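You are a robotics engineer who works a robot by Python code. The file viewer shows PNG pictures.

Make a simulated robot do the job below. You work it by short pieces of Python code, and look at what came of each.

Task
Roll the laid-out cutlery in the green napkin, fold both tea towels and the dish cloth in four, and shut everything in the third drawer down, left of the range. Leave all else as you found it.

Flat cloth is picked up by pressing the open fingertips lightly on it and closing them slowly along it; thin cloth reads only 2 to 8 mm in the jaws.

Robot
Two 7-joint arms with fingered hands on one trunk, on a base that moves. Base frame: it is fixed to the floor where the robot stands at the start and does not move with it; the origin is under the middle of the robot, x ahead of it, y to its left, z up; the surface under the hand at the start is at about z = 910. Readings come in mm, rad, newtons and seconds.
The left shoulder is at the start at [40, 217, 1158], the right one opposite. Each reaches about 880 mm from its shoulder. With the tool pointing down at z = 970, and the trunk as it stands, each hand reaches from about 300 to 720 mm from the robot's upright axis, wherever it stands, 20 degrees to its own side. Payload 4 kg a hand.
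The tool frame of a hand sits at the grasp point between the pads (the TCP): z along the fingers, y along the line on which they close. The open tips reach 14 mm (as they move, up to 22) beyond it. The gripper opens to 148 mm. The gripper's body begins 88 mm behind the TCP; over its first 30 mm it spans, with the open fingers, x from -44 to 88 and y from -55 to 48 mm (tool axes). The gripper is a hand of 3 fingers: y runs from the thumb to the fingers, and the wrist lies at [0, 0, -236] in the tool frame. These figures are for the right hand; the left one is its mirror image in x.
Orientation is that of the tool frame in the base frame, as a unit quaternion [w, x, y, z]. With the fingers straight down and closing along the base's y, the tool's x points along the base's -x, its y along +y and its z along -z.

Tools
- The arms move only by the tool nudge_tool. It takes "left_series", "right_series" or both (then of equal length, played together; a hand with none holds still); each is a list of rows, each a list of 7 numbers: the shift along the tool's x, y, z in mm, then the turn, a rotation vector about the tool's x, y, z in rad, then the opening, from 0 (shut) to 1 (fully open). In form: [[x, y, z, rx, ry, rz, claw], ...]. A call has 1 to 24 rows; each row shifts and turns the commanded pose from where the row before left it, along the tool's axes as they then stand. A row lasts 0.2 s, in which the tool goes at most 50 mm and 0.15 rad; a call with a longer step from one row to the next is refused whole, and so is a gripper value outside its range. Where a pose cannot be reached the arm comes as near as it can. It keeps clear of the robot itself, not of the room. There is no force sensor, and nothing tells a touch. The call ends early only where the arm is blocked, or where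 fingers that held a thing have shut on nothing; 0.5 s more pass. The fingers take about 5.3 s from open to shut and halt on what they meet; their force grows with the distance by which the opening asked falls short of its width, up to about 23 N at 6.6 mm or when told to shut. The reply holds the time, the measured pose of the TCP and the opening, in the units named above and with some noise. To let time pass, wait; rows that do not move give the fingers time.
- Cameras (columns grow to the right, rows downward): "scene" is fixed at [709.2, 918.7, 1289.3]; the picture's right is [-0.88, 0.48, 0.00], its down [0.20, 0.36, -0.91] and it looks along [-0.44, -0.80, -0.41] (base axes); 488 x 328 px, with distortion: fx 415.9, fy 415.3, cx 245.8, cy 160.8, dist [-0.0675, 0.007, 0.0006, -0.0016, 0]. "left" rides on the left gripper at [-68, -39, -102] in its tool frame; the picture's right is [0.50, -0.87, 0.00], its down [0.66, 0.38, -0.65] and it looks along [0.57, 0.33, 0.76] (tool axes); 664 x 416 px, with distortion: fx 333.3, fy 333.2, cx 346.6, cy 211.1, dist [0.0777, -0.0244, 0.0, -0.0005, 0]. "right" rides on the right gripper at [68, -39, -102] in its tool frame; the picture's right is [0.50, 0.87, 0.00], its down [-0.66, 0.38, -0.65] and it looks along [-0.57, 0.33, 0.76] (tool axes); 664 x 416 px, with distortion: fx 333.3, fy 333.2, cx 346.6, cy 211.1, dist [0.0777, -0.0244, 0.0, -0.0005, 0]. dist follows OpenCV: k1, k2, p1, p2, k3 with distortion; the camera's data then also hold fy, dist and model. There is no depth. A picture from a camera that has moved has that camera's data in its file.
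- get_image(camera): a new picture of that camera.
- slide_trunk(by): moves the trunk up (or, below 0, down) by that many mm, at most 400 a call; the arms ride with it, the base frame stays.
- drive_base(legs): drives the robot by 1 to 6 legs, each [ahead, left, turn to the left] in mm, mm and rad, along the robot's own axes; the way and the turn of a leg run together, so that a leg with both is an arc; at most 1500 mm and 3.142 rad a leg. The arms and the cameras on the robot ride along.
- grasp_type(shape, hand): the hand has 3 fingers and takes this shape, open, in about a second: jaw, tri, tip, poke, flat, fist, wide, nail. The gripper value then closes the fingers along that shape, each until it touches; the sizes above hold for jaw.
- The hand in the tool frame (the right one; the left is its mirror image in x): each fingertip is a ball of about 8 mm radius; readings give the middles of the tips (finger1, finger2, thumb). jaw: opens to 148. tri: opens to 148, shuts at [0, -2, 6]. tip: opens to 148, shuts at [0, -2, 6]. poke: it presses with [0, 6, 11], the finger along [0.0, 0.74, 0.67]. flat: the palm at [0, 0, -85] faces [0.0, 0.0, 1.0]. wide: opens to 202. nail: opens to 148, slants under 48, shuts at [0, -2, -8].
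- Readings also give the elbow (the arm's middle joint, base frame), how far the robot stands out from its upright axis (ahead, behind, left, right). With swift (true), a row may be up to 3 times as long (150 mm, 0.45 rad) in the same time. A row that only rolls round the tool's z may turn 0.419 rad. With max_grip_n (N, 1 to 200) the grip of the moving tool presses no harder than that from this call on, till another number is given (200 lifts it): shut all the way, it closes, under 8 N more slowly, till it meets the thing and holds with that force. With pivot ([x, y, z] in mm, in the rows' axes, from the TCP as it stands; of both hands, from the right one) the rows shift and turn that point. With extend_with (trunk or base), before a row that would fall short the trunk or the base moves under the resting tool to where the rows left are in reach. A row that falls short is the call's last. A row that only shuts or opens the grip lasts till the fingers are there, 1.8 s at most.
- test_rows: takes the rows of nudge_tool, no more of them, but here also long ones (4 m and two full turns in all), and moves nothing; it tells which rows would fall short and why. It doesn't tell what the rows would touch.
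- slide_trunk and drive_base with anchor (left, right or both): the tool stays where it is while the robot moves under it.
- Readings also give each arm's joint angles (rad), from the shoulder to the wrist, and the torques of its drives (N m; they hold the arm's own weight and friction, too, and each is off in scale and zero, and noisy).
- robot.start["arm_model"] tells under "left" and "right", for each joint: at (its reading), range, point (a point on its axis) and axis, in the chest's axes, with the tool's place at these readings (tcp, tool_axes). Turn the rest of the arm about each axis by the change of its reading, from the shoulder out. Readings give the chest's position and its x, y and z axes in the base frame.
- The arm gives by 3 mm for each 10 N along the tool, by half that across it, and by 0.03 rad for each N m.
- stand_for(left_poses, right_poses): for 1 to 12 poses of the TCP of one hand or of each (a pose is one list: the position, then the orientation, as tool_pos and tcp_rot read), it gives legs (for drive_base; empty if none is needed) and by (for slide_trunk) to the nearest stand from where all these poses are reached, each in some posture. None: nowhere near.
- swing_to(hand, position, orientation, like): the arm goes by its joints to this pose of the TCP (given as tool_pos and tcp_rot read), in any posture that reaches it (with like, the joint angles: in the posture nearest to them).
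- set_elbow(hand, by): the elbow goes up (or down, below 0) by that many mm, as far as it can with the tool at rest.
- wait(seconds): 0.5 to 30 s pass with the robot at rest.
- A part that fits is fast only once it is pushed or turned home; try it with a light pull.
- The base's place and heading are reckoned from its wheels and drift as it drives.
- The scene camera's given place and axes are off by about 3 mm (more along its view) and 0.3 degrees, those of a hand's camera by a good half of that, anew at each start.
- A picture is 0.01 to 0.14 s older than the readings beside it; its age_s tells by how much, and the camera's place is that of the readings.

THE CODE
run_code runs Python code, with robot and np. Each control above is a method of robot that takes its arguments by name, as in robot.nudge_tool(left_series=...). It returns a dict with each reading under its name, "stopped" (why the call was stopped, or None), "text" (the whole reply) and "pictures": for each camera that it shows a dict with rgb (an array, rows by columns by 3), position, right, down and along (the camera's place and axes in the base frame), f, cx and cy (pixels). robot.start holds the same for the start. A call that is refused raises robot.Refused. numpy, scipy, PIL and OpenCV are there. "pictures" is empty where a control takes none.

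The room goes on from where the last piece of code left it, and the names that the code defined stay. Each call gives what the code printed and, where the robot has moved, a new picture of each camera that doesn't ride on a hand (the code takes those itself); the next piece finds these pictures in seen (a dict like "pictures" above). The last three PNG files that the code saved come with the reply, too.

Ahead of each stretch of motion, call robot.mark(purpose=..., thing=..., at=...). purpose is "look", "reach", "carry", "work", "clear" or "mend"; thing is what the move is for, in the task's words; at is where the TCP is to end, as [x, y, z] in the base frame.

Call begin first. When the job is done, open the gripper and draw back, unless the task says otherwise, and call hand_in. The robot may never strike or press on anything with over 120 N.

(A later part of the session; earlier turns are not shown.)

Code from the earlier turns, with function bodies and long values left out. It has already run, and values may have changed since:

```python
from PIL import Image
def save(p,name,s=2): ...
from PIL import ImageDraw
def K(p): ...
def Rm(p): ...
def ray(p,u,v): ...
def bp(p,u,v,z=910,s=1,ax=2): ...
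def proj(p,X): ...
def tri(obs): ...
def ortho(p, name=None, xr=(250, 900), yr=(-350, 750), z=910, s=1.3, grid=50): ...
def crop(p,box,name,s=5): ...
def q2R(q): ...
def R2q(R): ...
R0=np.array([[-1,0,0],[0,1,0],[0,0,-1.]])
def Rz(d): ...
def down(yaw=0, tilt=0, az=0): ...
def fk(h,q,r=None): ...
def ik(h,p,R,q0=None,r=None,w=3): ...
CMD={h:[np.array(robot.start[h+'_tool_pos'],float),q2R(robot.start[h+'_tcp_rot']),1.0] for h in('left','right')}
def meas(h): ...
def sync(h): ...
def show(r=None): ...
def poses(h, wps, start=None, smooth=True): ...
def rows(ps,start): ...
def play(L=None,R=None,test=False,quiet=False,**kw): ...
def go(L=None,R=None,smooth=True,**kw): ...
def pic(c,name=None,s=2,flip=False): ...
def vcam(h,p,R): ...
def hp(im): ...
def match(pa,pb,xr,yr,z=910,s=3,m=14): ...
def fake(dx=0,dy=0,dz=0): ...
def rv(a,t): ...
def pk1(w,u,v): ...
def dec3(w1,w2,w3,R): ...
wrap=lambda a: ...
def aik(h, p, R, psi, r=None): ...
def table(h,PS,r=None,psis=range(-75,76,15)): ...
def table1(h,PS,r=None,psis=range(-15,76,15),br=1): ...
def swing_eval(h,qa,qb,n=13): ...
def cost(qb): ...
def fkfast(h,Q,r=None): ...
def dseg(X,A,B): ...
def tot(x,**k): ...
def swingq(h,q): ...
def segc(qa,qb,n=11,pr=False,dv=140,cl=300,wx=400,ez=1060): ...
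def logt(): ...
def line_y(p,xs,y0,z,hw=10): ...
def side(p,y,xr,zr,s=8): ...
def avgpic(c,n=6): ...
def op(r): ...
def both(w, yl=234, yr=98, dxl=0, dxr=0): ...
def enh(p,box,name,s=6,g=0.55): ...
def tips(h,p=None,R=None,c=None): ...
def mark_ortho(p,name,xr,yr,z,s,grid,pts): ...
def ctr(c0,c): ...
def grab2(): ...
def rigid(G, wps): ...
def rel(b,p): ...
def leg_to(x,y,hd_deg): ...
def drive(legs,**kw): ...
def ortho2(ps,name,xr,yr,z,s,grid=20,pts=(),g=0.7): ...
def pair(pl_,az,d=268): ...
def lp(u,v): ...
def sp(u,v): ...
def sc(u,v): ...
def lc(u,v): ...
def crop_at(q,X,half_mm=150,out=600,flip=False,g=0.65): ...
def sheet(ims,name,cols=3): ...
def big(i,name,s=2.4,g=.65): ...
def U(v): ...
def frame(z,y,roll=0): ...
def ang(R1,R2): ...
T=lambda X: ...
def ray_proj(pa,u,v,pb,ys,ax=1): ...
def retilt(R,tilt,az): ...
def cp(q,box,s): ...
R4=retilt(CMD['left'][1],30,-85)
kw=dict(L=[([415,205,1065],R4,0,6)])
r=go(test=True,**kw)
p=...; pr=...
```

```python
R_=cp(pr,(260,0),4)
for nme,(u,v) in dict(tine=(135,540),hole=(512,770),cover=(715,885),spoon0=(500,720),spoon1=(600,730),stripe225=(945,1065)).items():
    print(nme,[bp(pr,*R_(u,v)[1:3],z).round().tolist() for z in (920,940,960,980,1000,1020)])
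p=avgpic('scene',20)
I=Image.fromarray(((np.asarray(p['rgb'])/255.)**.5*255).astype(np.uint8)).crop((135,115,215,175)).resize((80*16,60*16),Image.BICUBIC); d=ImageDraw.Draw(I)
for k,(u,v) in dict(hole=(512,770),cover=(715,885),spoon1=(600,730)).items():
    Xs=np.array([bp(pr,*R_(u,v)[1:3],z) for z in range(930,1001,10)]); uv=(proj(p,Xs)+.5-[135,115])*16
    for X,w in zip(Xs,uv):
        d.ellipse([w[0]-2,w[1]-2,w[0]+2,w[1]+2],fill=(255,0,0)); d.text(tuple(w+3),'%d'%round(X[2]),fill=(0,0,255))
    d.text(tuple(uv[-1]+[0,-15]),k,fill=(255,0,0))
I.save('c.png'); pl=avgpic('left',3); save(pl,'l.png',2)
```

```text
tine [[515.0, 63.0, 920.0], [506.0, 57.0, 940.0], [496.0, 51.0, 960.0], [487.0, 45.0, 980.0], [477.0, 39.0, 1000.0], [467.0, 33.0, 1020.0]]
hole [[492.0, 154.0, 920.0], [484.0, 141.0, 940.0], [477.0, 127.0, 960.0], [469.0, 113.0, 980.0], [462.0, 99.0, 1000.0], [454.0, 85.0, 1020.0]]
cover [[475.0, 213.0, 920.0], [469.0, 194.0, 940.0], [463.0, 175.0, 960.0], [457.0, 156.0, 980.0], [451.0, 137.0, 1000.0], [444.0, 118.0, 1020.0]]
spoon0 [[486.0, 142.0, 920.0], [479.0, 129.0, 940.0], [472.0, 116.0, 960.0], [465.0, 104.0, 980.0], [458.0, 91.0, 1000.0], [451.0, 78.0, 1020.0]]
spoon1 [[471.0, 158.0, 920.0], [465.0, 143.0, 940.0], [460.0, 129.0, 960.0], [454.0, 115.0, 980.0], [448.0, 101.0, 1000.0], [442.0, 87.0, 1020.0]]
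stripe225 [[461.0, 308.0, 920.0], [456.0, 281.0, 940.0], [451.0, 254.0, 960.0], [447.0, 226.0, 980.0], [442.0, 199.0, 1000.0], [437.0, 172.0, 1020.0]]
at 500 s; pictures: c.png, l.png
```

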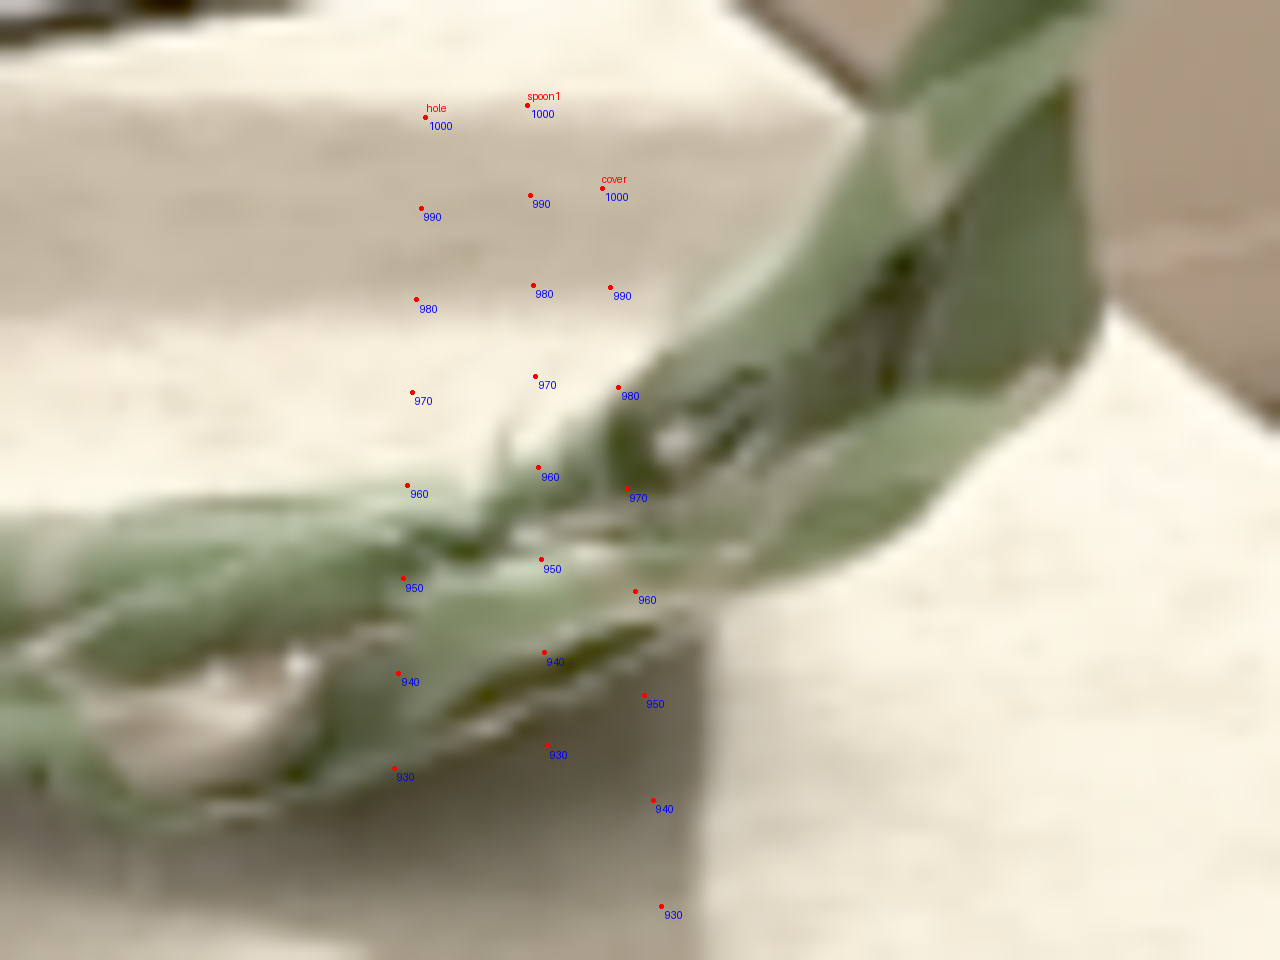

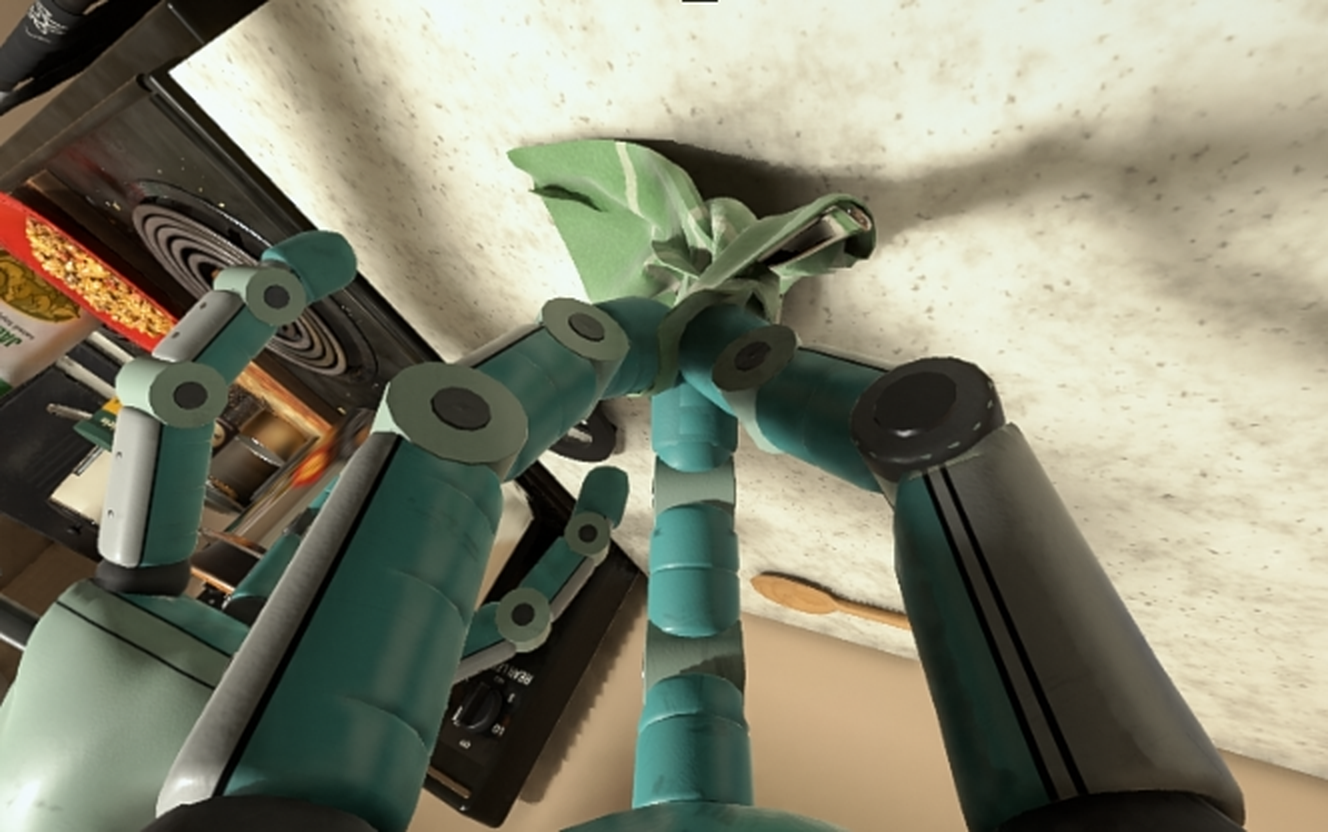

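```python
pl=avgpic('left',10); enh(pl,(300,70,460,180),'l.png',9,0.6)
L_=cp(pl,(300,70),9)
for nme,X in dict(forktip=(436,222,987),cover=(462,170,965),hole=(480,134,950),tsp=(525,125,930)).items(): print(nme,((proj(pl,[X])[0]+.5-[300,70])*9).round())
print(tri([(pl,860/2,215/2,1),(p,135+1050/16,115+380/16,1)]))
pr=avgpic('right',10); enh(pr,(270,110,560,300),'r.png',5,0.6)
```

```text
forktip [1422.  332.]
cover [890. 544.]
hole [659. 636.]
tsp [827. 857.]
(array([424.17, 216.29, 996.98]), [3.8, 3.8])
at 500 s; pictures: l.png, r.png
```

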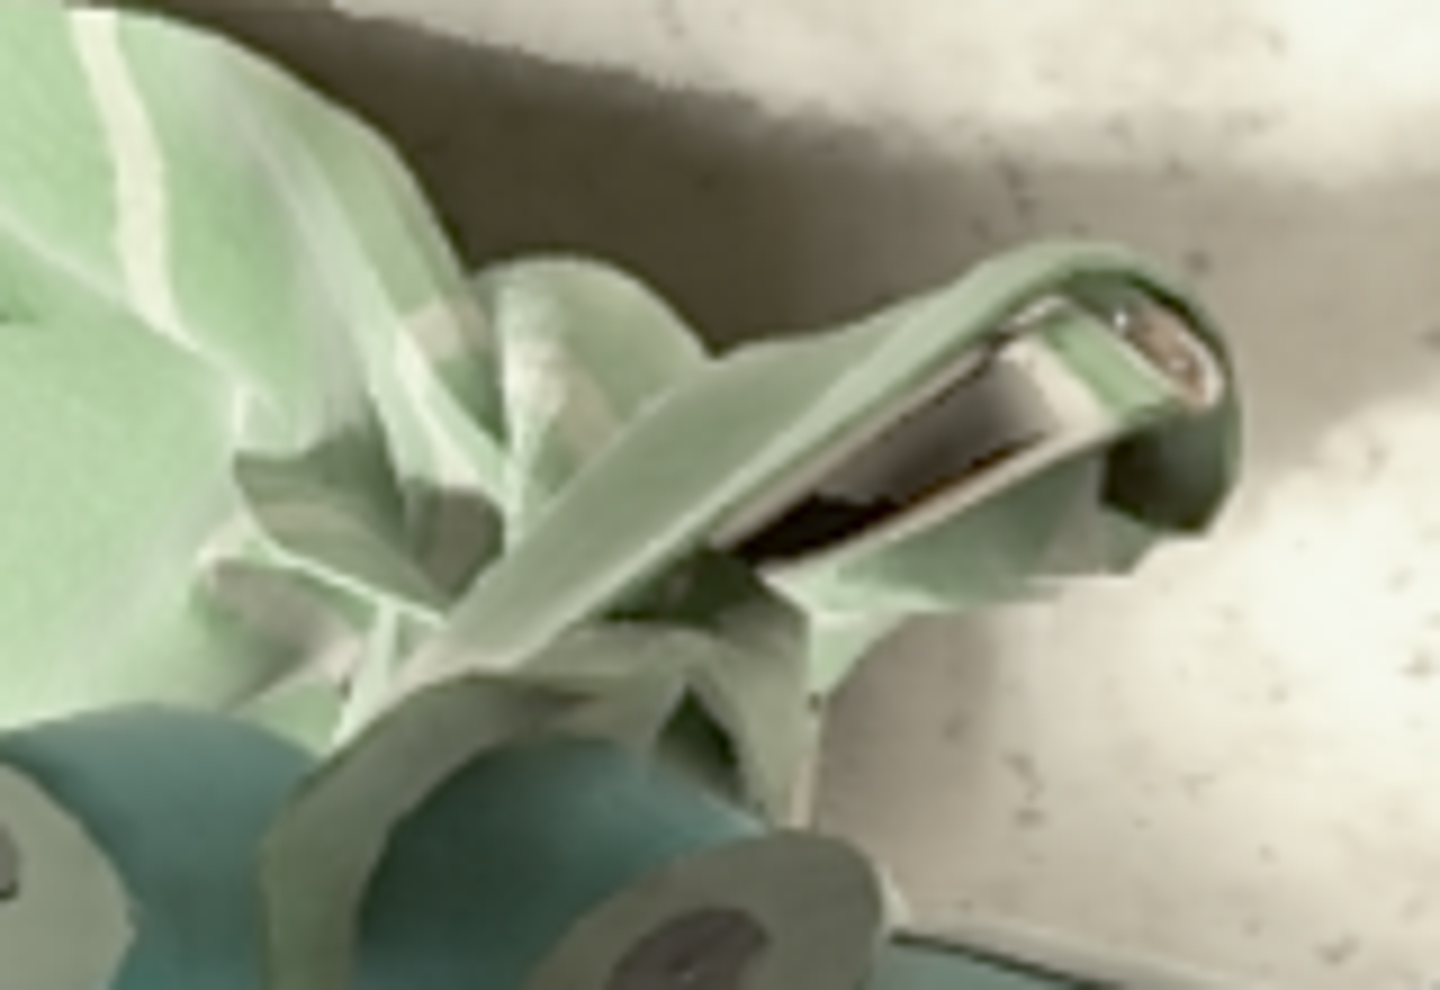

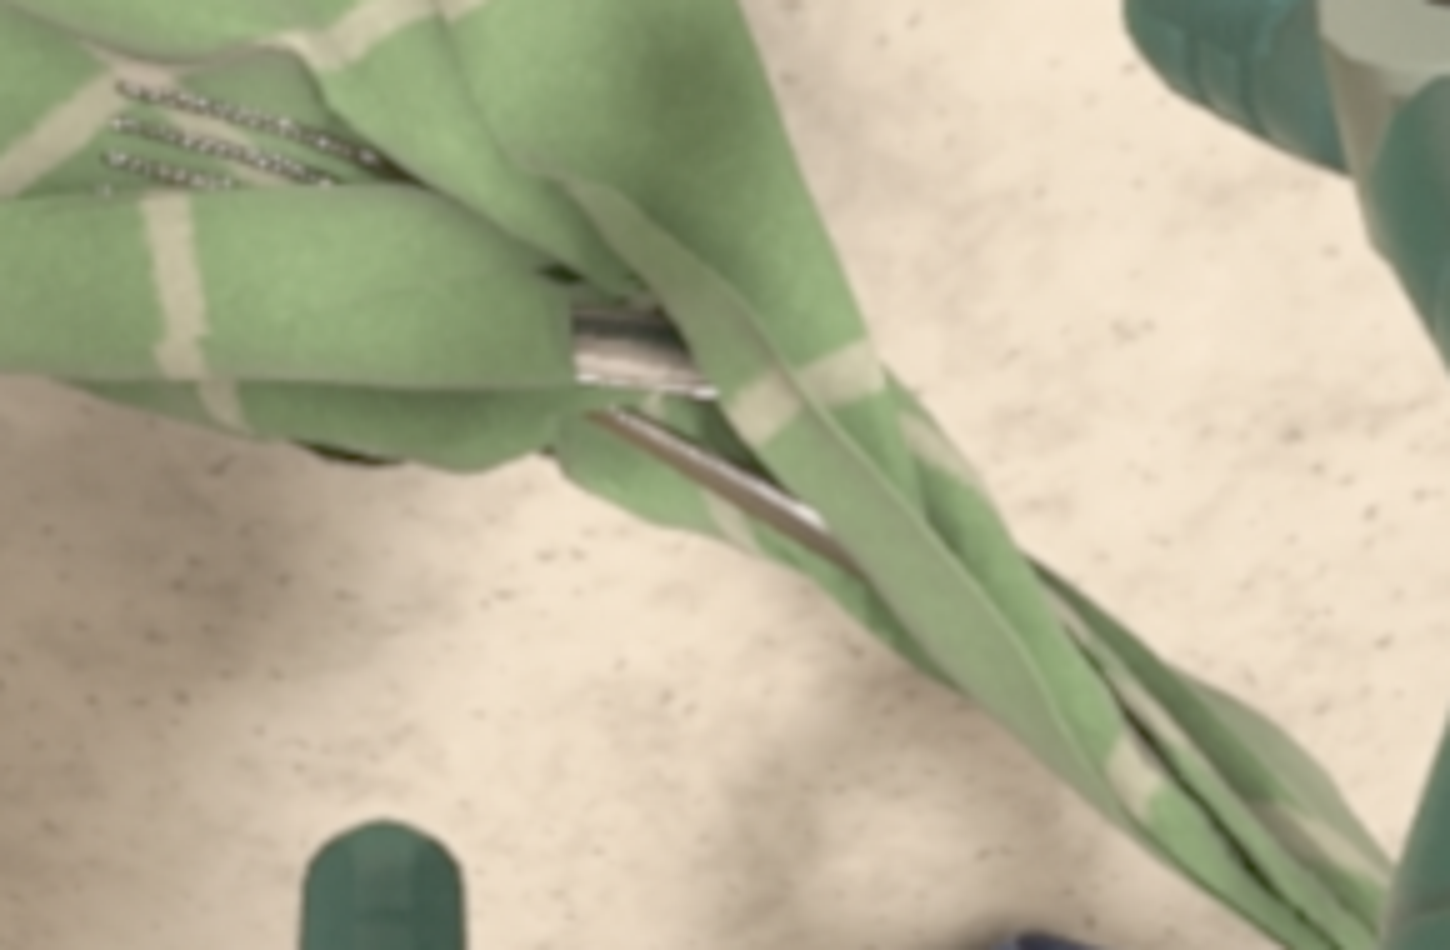

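```python
R_=cp(pr,(260,0),4); S_=cp(p,(80,85),8); L2=lambda u,v:(pl,u,v,2)
print('tip',tri([R_(318,50),S_(693,440),L2(532,188)]),tri([R_(318,50),L2(532,188)]),tri([R_(252,8),L2(532,188)]))
ortho2([pr,pl],'o.png',(390,520),(-20,130),918,6,grid=10)
enh(pl,(240,55,360,155),'l.png',9,0.8)
Rv=retilt(CMD['left'][1],0,0); print('left yaw',np.degrees(np.arctan2((Rv@R0.T)[1,0],(Rv@R0.T)[0,0])))
```

```text
tip (array([433.1 ,  24.39, 928.06]), [2.2, 2.6, 0.6]) (array([434.65,  23.38, 926.96]), [0.5, 0.5]) (array([438.9 ,  14.04, 919.53]), [1.4, 1.4])
left yaw -175.12491922317298
at 500 s; pictures: o.png, l.png
```

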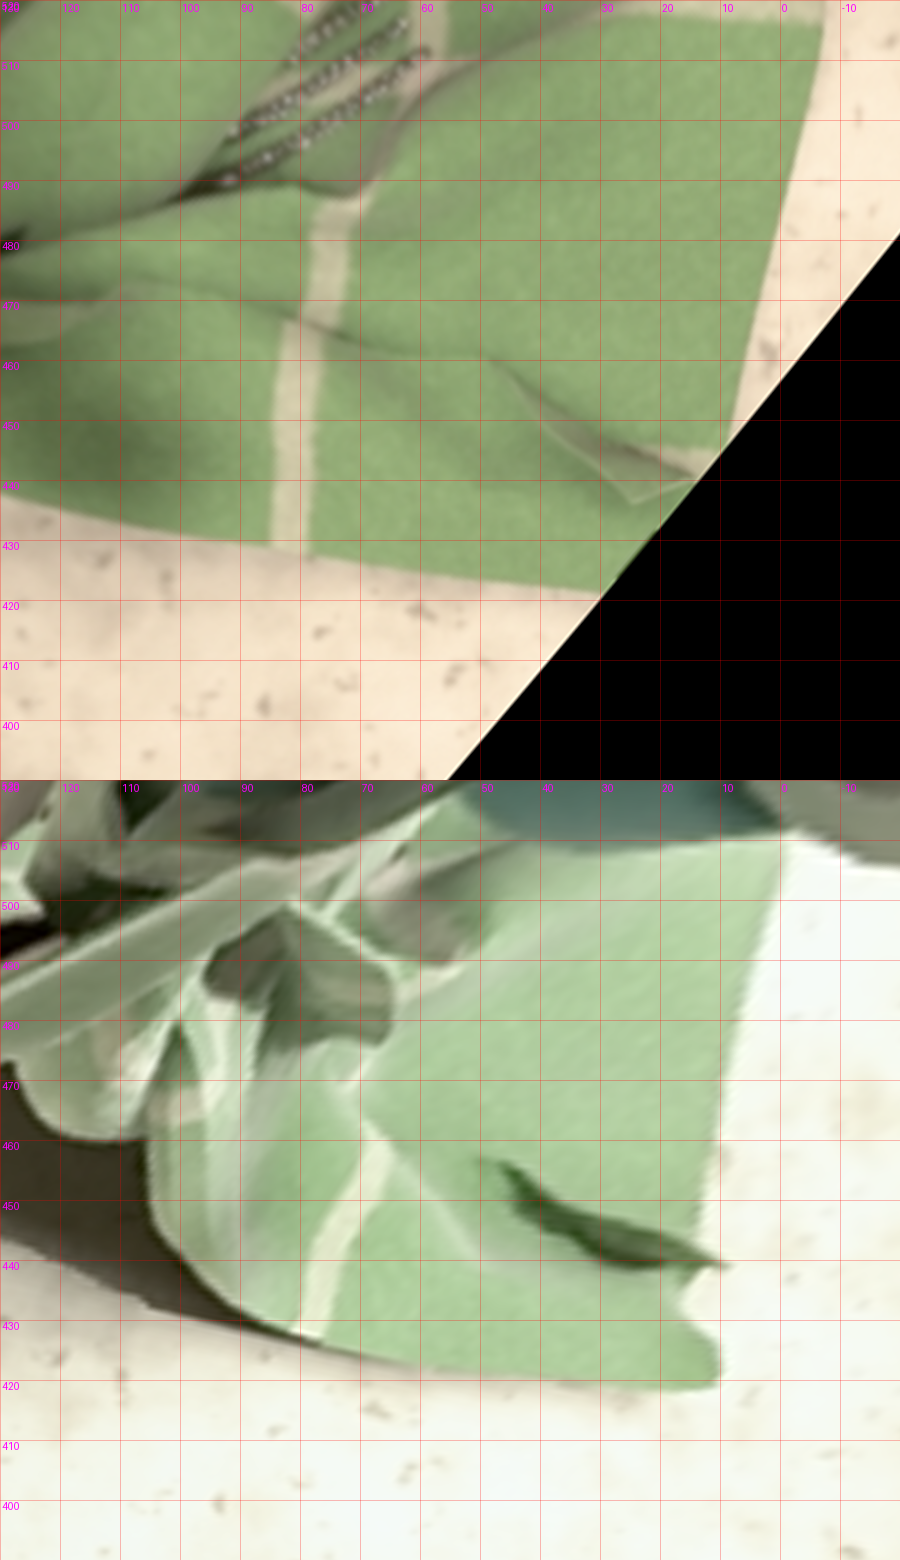

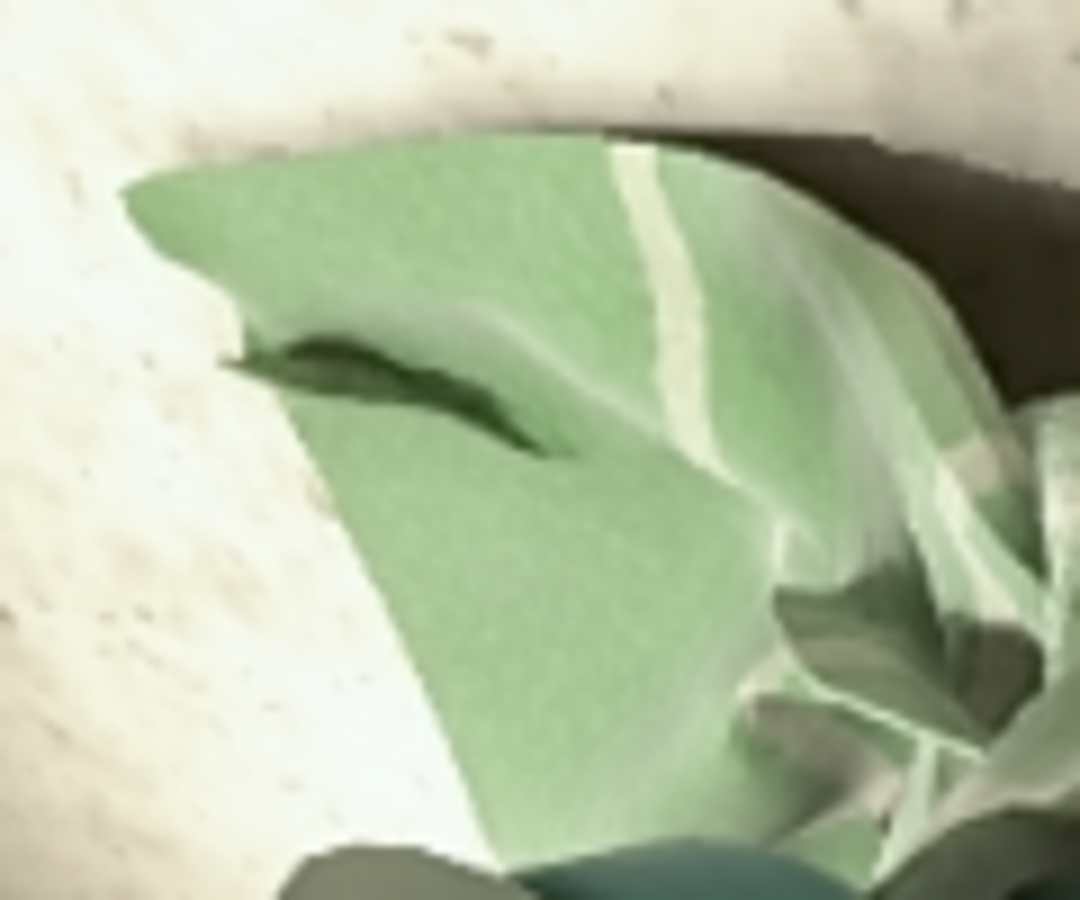

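```python
robot.mark(purpose='mend',thing='green napkin',at=[429,35,924])
go(R=[([435,40,1010],down(30),.55,6),([429,35,960],None,.30,6),([429,35,924],None,.23,4)],L=[([425,225,1060],down(185,12,-85),0,10)],max_grip_n=20,quiet=True)
go(R=[([429,35,924],None,.06,4),([429,35,925],None,0,2),(None,None,0,1)])
pr=pic('right','r.png')
```

```text
L [ 425.5  225.4 1060.1] err [0.5 0.4 0.1] [0.1 0.1 0.1] w 0.0 q [ 2.5   0.21 -2.38  1.93 -0.83  0.9   2.37] elb [276.0, 472.0, 1434.0]
R [429.   34.7 924.2] err [ 0.  -0.3 -0.8] [0.1 0.  0. ] w 15.1 q [ 1.75  0.69 -1.8   2.08 -2.02  1.69  1.91] elb [340.0, -228.0, 1206.0]
t 507.4 stopped None base [3.4, 197.2, 0.006] chest [7.3, 196.7, 1157.2]
at 508 s; pictures: scene, r.png
```

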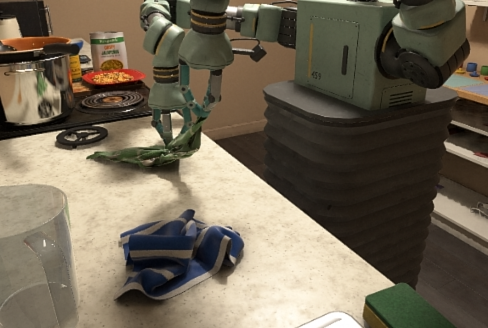

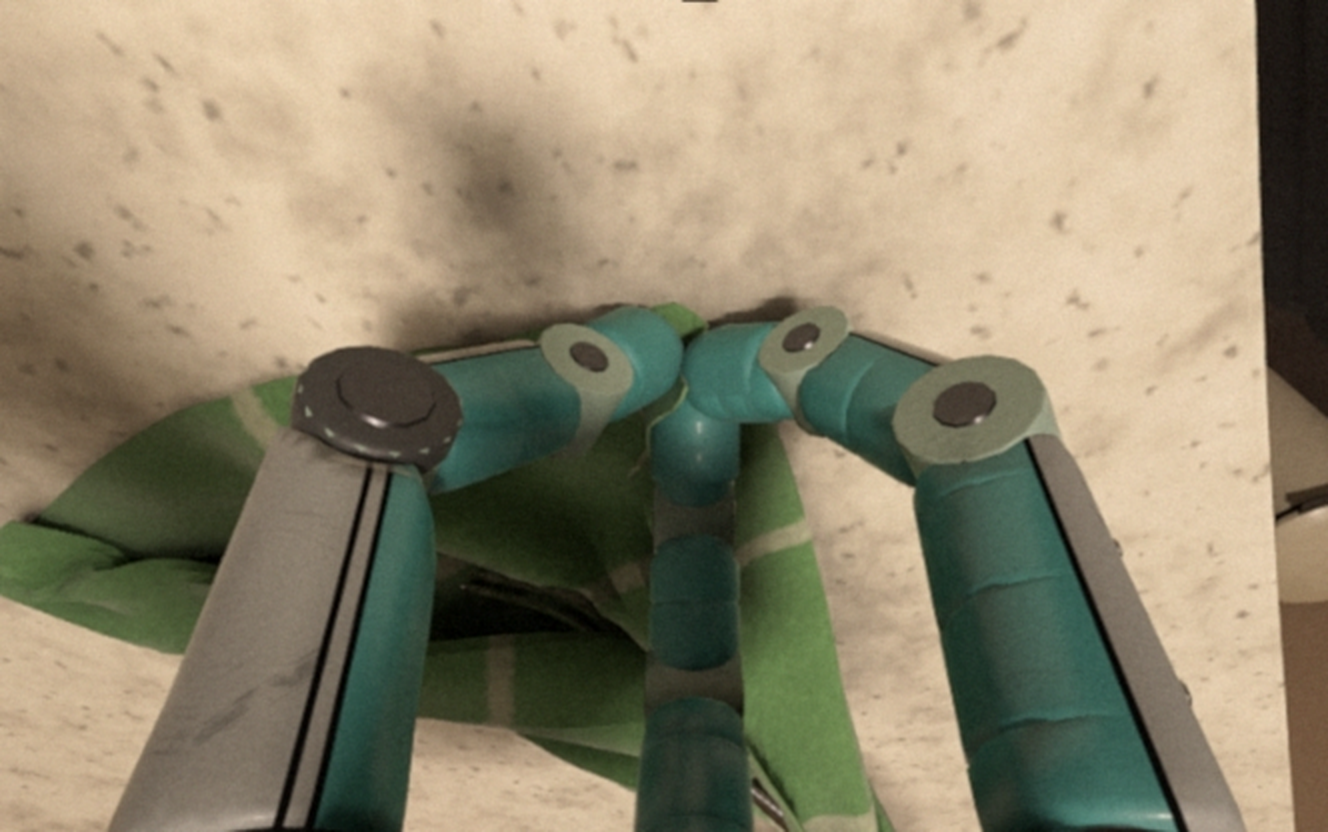

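```python
robot.mark(purpose='mend',thing='green napkin',at=[480,12,1085])
kw=dict(R=[([435,28,990],None,0,4),([455,14,1050],None,0,4),([480,12,1085],None,0,4)],L=[([435,248,1065],down(185),0,4),([455,262,1085],None,0,4),([480,264,1115],None,0,4)])
r=go(test=True,**kw)
if 'every row' in r['text']:
    go(**kw)
    p=avgpic('scene',8); enh(p,(70,55,230,205),'c.png',7,0.6); pr=pic('right','r.png'); pl=pic('left','l.png')
```

```text
left rows 12 max step 10.8 0.052
right rows 12 max step 17.5 0.0
every row is in reach
left fingertips at the last pose, as now bent (base frame): [[474.0, 258.0, 1107.0], [486.0, 262.0, 1107.0], [480.0, 269.0, 1108.0]]
right fingertips at the last pose, as now bent (base frame): [[475.0, 12.0, 1084.0], [483.0, 18.0, 1083.0], [486.0, 2.0, 1081.0]]
L [ 480.5  264.5 1114.2] err [ 0.5  0.5 -0.8] [0.2 0.2 0. ] w 0.0 q [ 2.41  0.22 -2.24  1.59 -1.15  1.5   2.15] elb [297.0, 471.0, 1415.0]
R [ 480.7   11.6 1084.3] err [ 0.7 -0.4 -0.7] [0.1 0.1 0.1] w 14.4 q [ 2.07  0.65 -1.78  1.75 -1.81  1.96  1.47] elb [317.0, -217.0, 1301.0]
t 511.3 stopped None base [3.4, 197.2, 0.006] chest [7.8, 196.8, 1157.5]
at 516 s; pictures: scene, c.png, r.png, l.png
```

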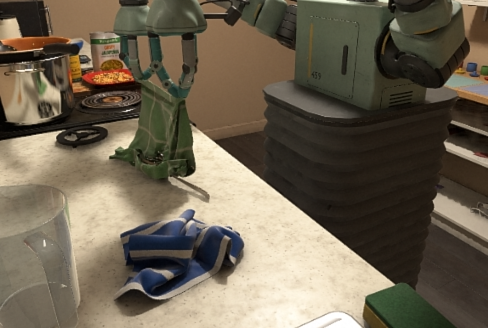

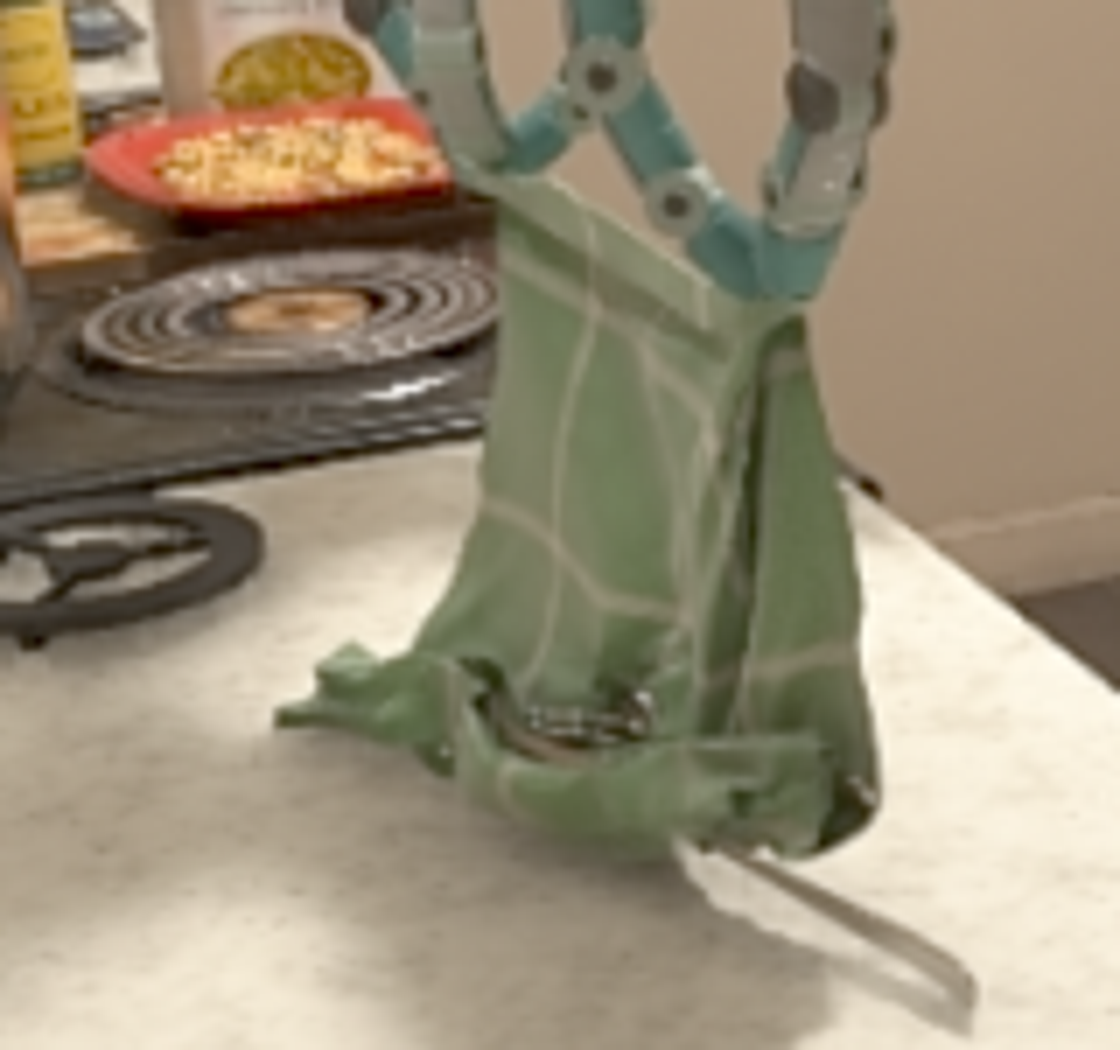

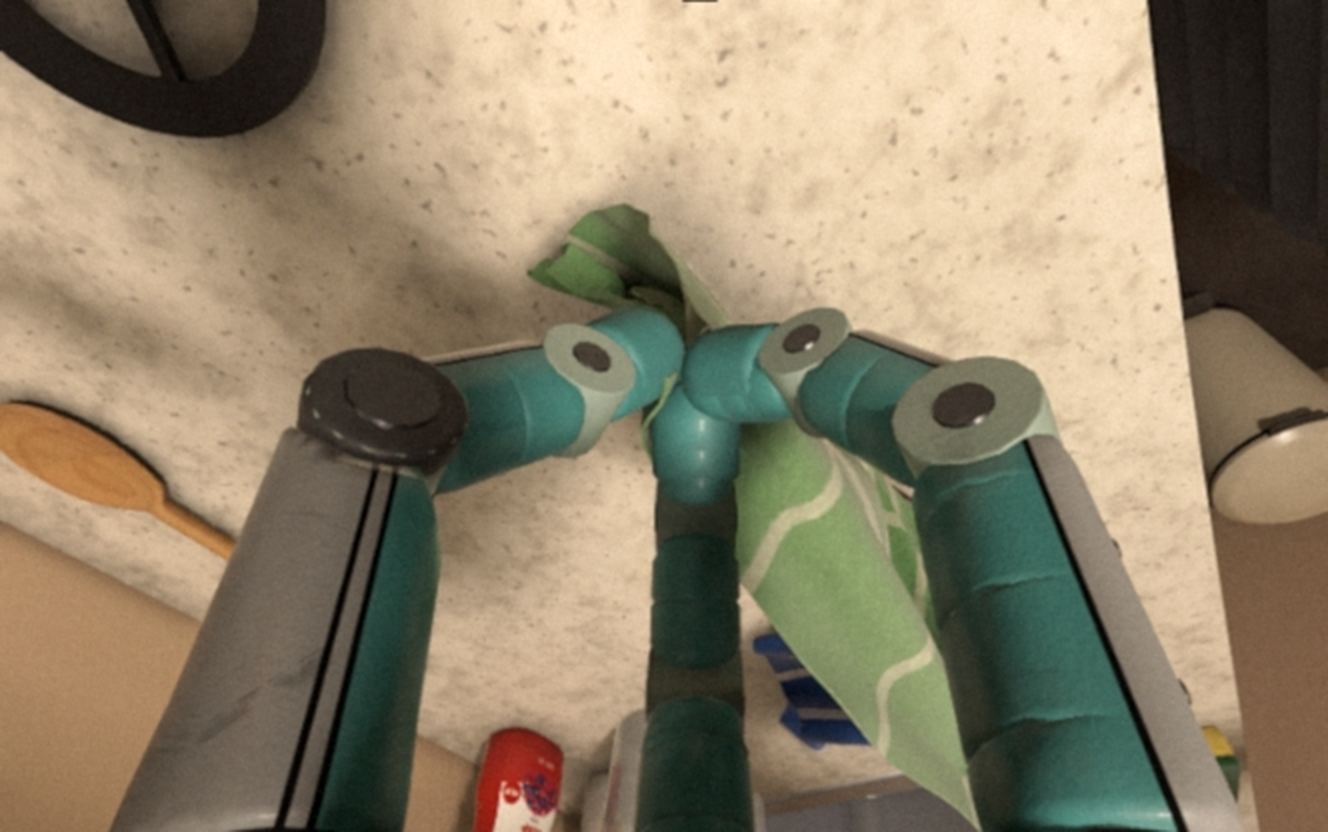

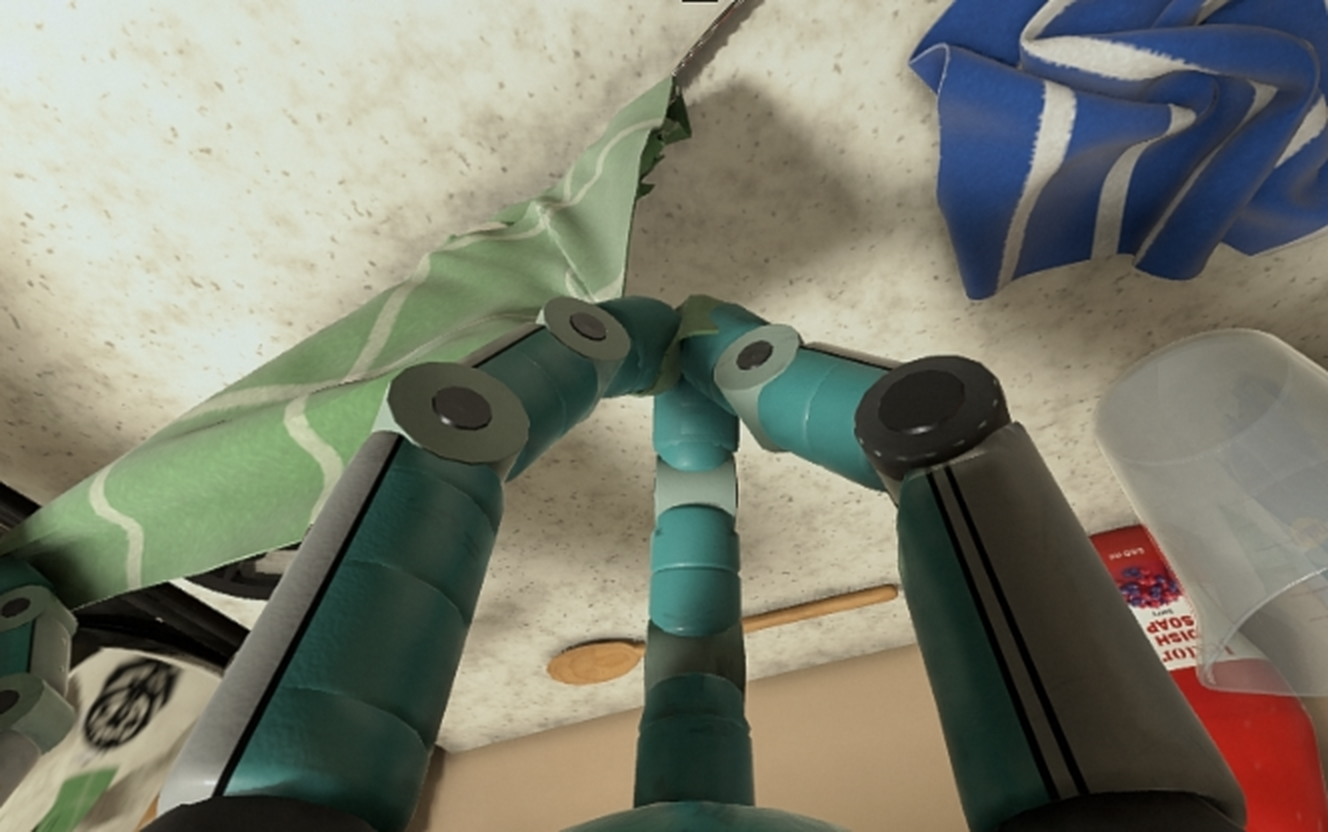

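```python
robot.mark(purpose='mend',thing='green napkin',at=[405,12,965])
kw=dict(R=[([530,12,1098],None,0,4),([520,12,1068],None,0,3),([460,12,1020],None,0,4),([405,12,965],None,0,4)],
        L=[([530,264,1128],None,0,4),([520,264,1098],None,0,3),([450,264,1045],None,0,4),([380,264,985],None,0,4)])
r=go(test=True,**kw)
if 'every row' in r['text']:
    go(**kw)
    p=avgpic('scene',8); enh(p,(70,95,260,225),'c.png',7,0.6); pr=pic('right','r.png'); pl=pic('left','l.png')
```

```text
left rows 15 max step 25.4 0.0
right rows 15 max step 21.9 0.0
every row is in reach
left fingertips at the last pose, as now bent (base frame): [[374.0, 258.0, 977.0], [387.0, 262.0, 977.0], [380.0, 269.0, 978.0]]
right fingertips at the last pose, as now bent (base frame): [[399.0, 12.0, 964.0], [408.0, 17.0, 963.0], [411.0, 2.0, 961.0]]
L [380.2 263.9 985. ] err [ 0.2 -0.1  0. ] [0.2 0.  0. ] w 0.0 q [ 2.28  0.28 -2.21  2.13 -1.4   1.1   2.84] elb [325.0, 491.0, 1377.0]
R [405.6  11.1 964.7] err [ 0.6 -0.9 -0.3] [0.1 0.  0. ] w 12.7 q [ 1.84  0.78 -1.76  2.17 -1.96  1.77  1.87] elb [316.0, -254.0, 1227.0]
t 519.9 stopped None base [3.4, 197.2, 0.006] chest [7.1, 196.4, 1157.7]
at 524 s; pictures: scene, c.png, r.png, l.png
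```

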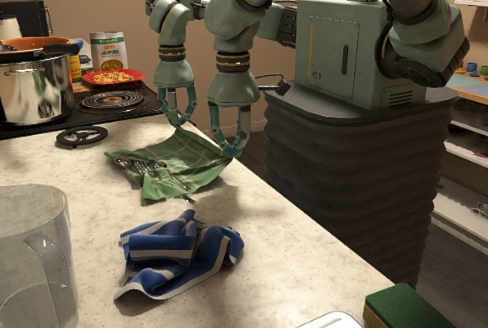

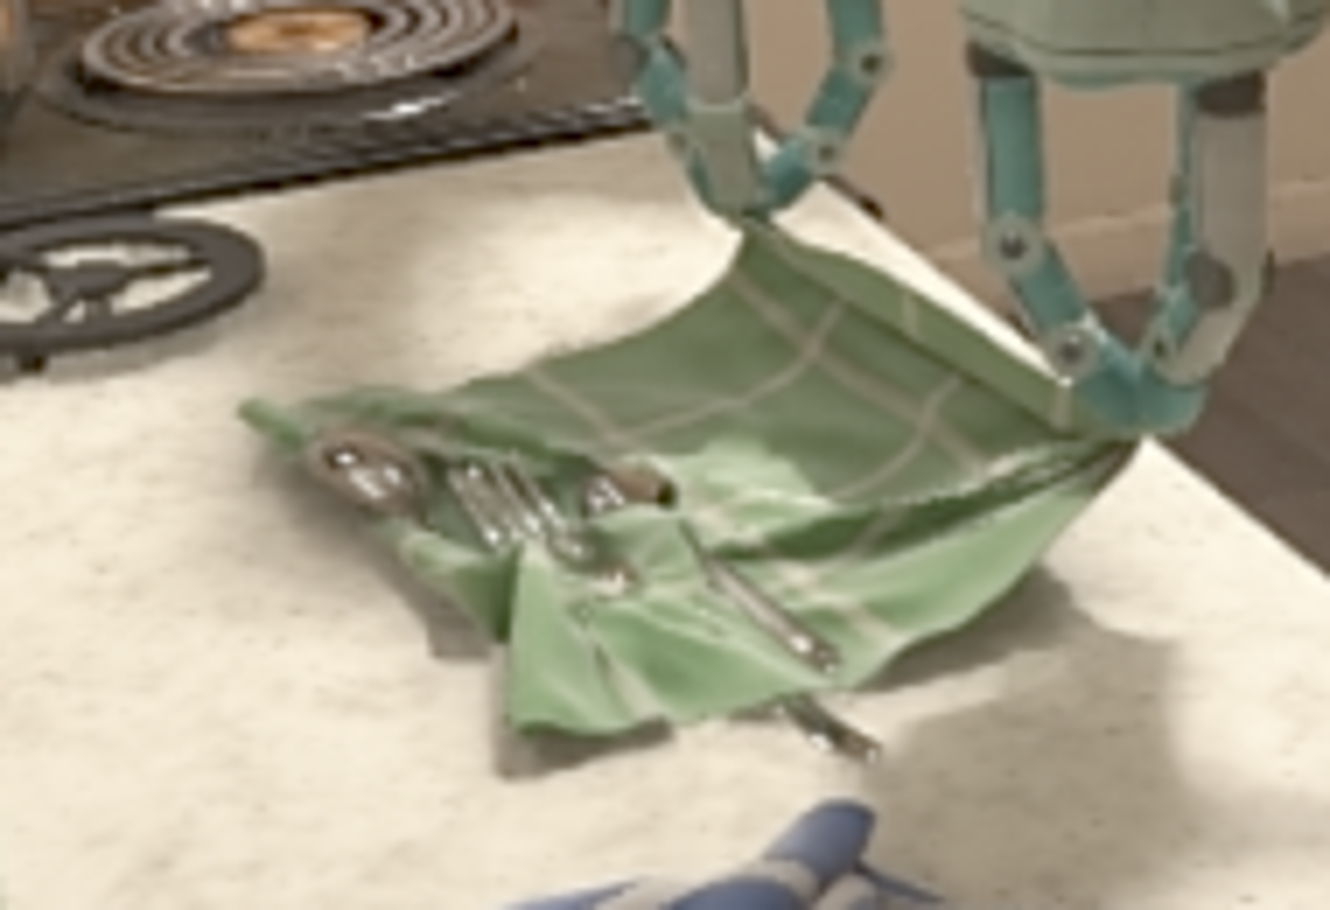

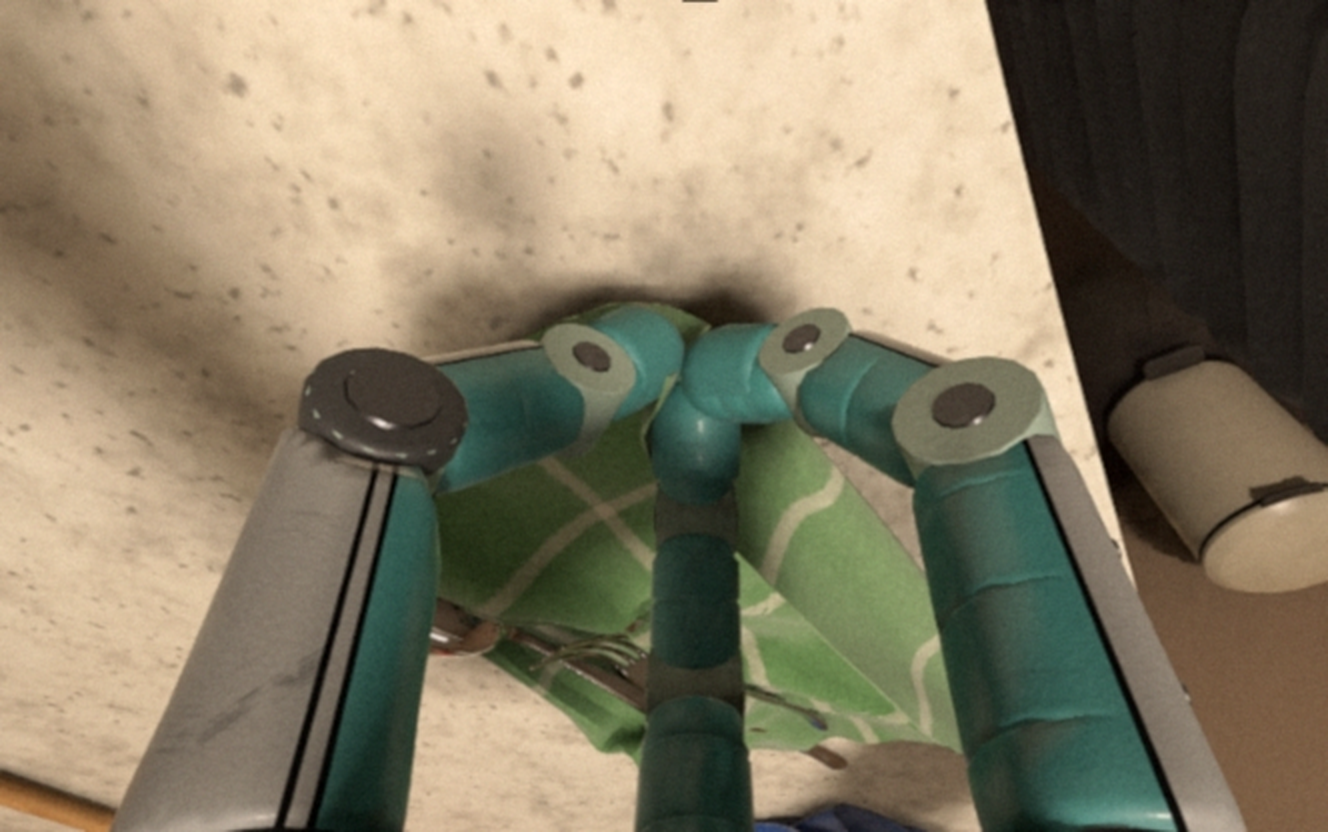

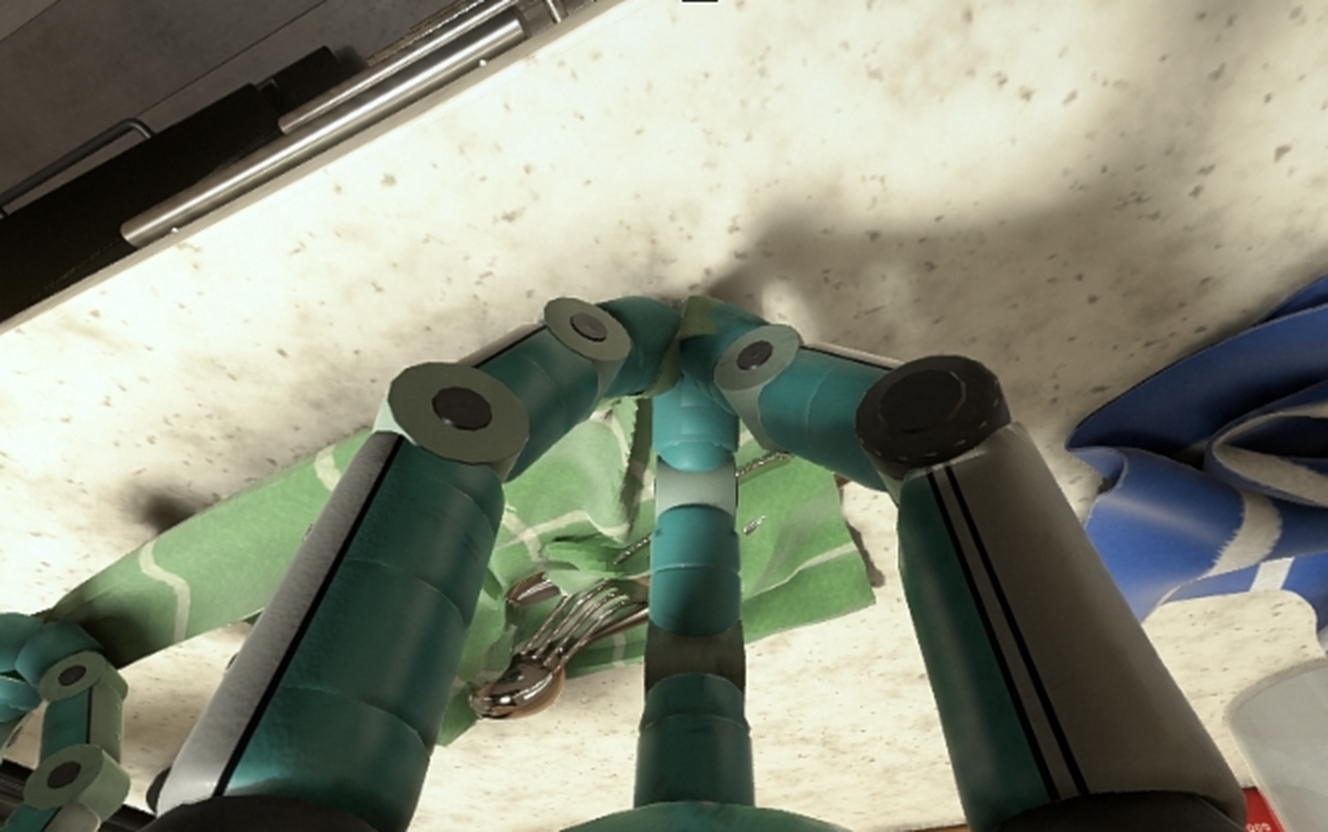

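```python
robot.mark(purpose='mend',thing='fork',at=[520,130,1060])
go(R=[([388,12,940],None,0,3)],L=[([372,264,965],None,0,3)],quiet=True)
go(R=[(None,None,.2,1)],quiet=True)
go(R=[([400,12,1000],None,.35,3),([500,115,1060],down(0),.75,9)])
pr=avgpic('right',5); save(pr,'r.png',2)
ortho2([pr],'o.png',(400,640),(-30,350),918,4,grid=20)
p=avgpic('scene',10); enh(p,(90,125,240,215),'c.png',9,0.6)
```

```text
L [371.9 264.5 965.2] err [-0.1  0.5  0.2] [0.2 0.1 0. ] w 0.0 q [ 2.25  0.26 -2.23  2.17 -1.45  1.05  2.92] elb [332.0, 487.0, 1369.0]
R [ 499.9  115.  1060. ] err [-0.1  0.  -0. ] [0.2 0.  0.3] w 109.7 q [ 1.95  0.4  -1.69  1.62 -1.85  1.94  2.14] elb [368.0, -134.0, 1282.0]
t 530.3 stopped None base [3.4, 197.2, 0.006] chest [7.4, 196.9, 1156.6]
at 537 s; pictures: scene, r.png, o.png, c.png
```

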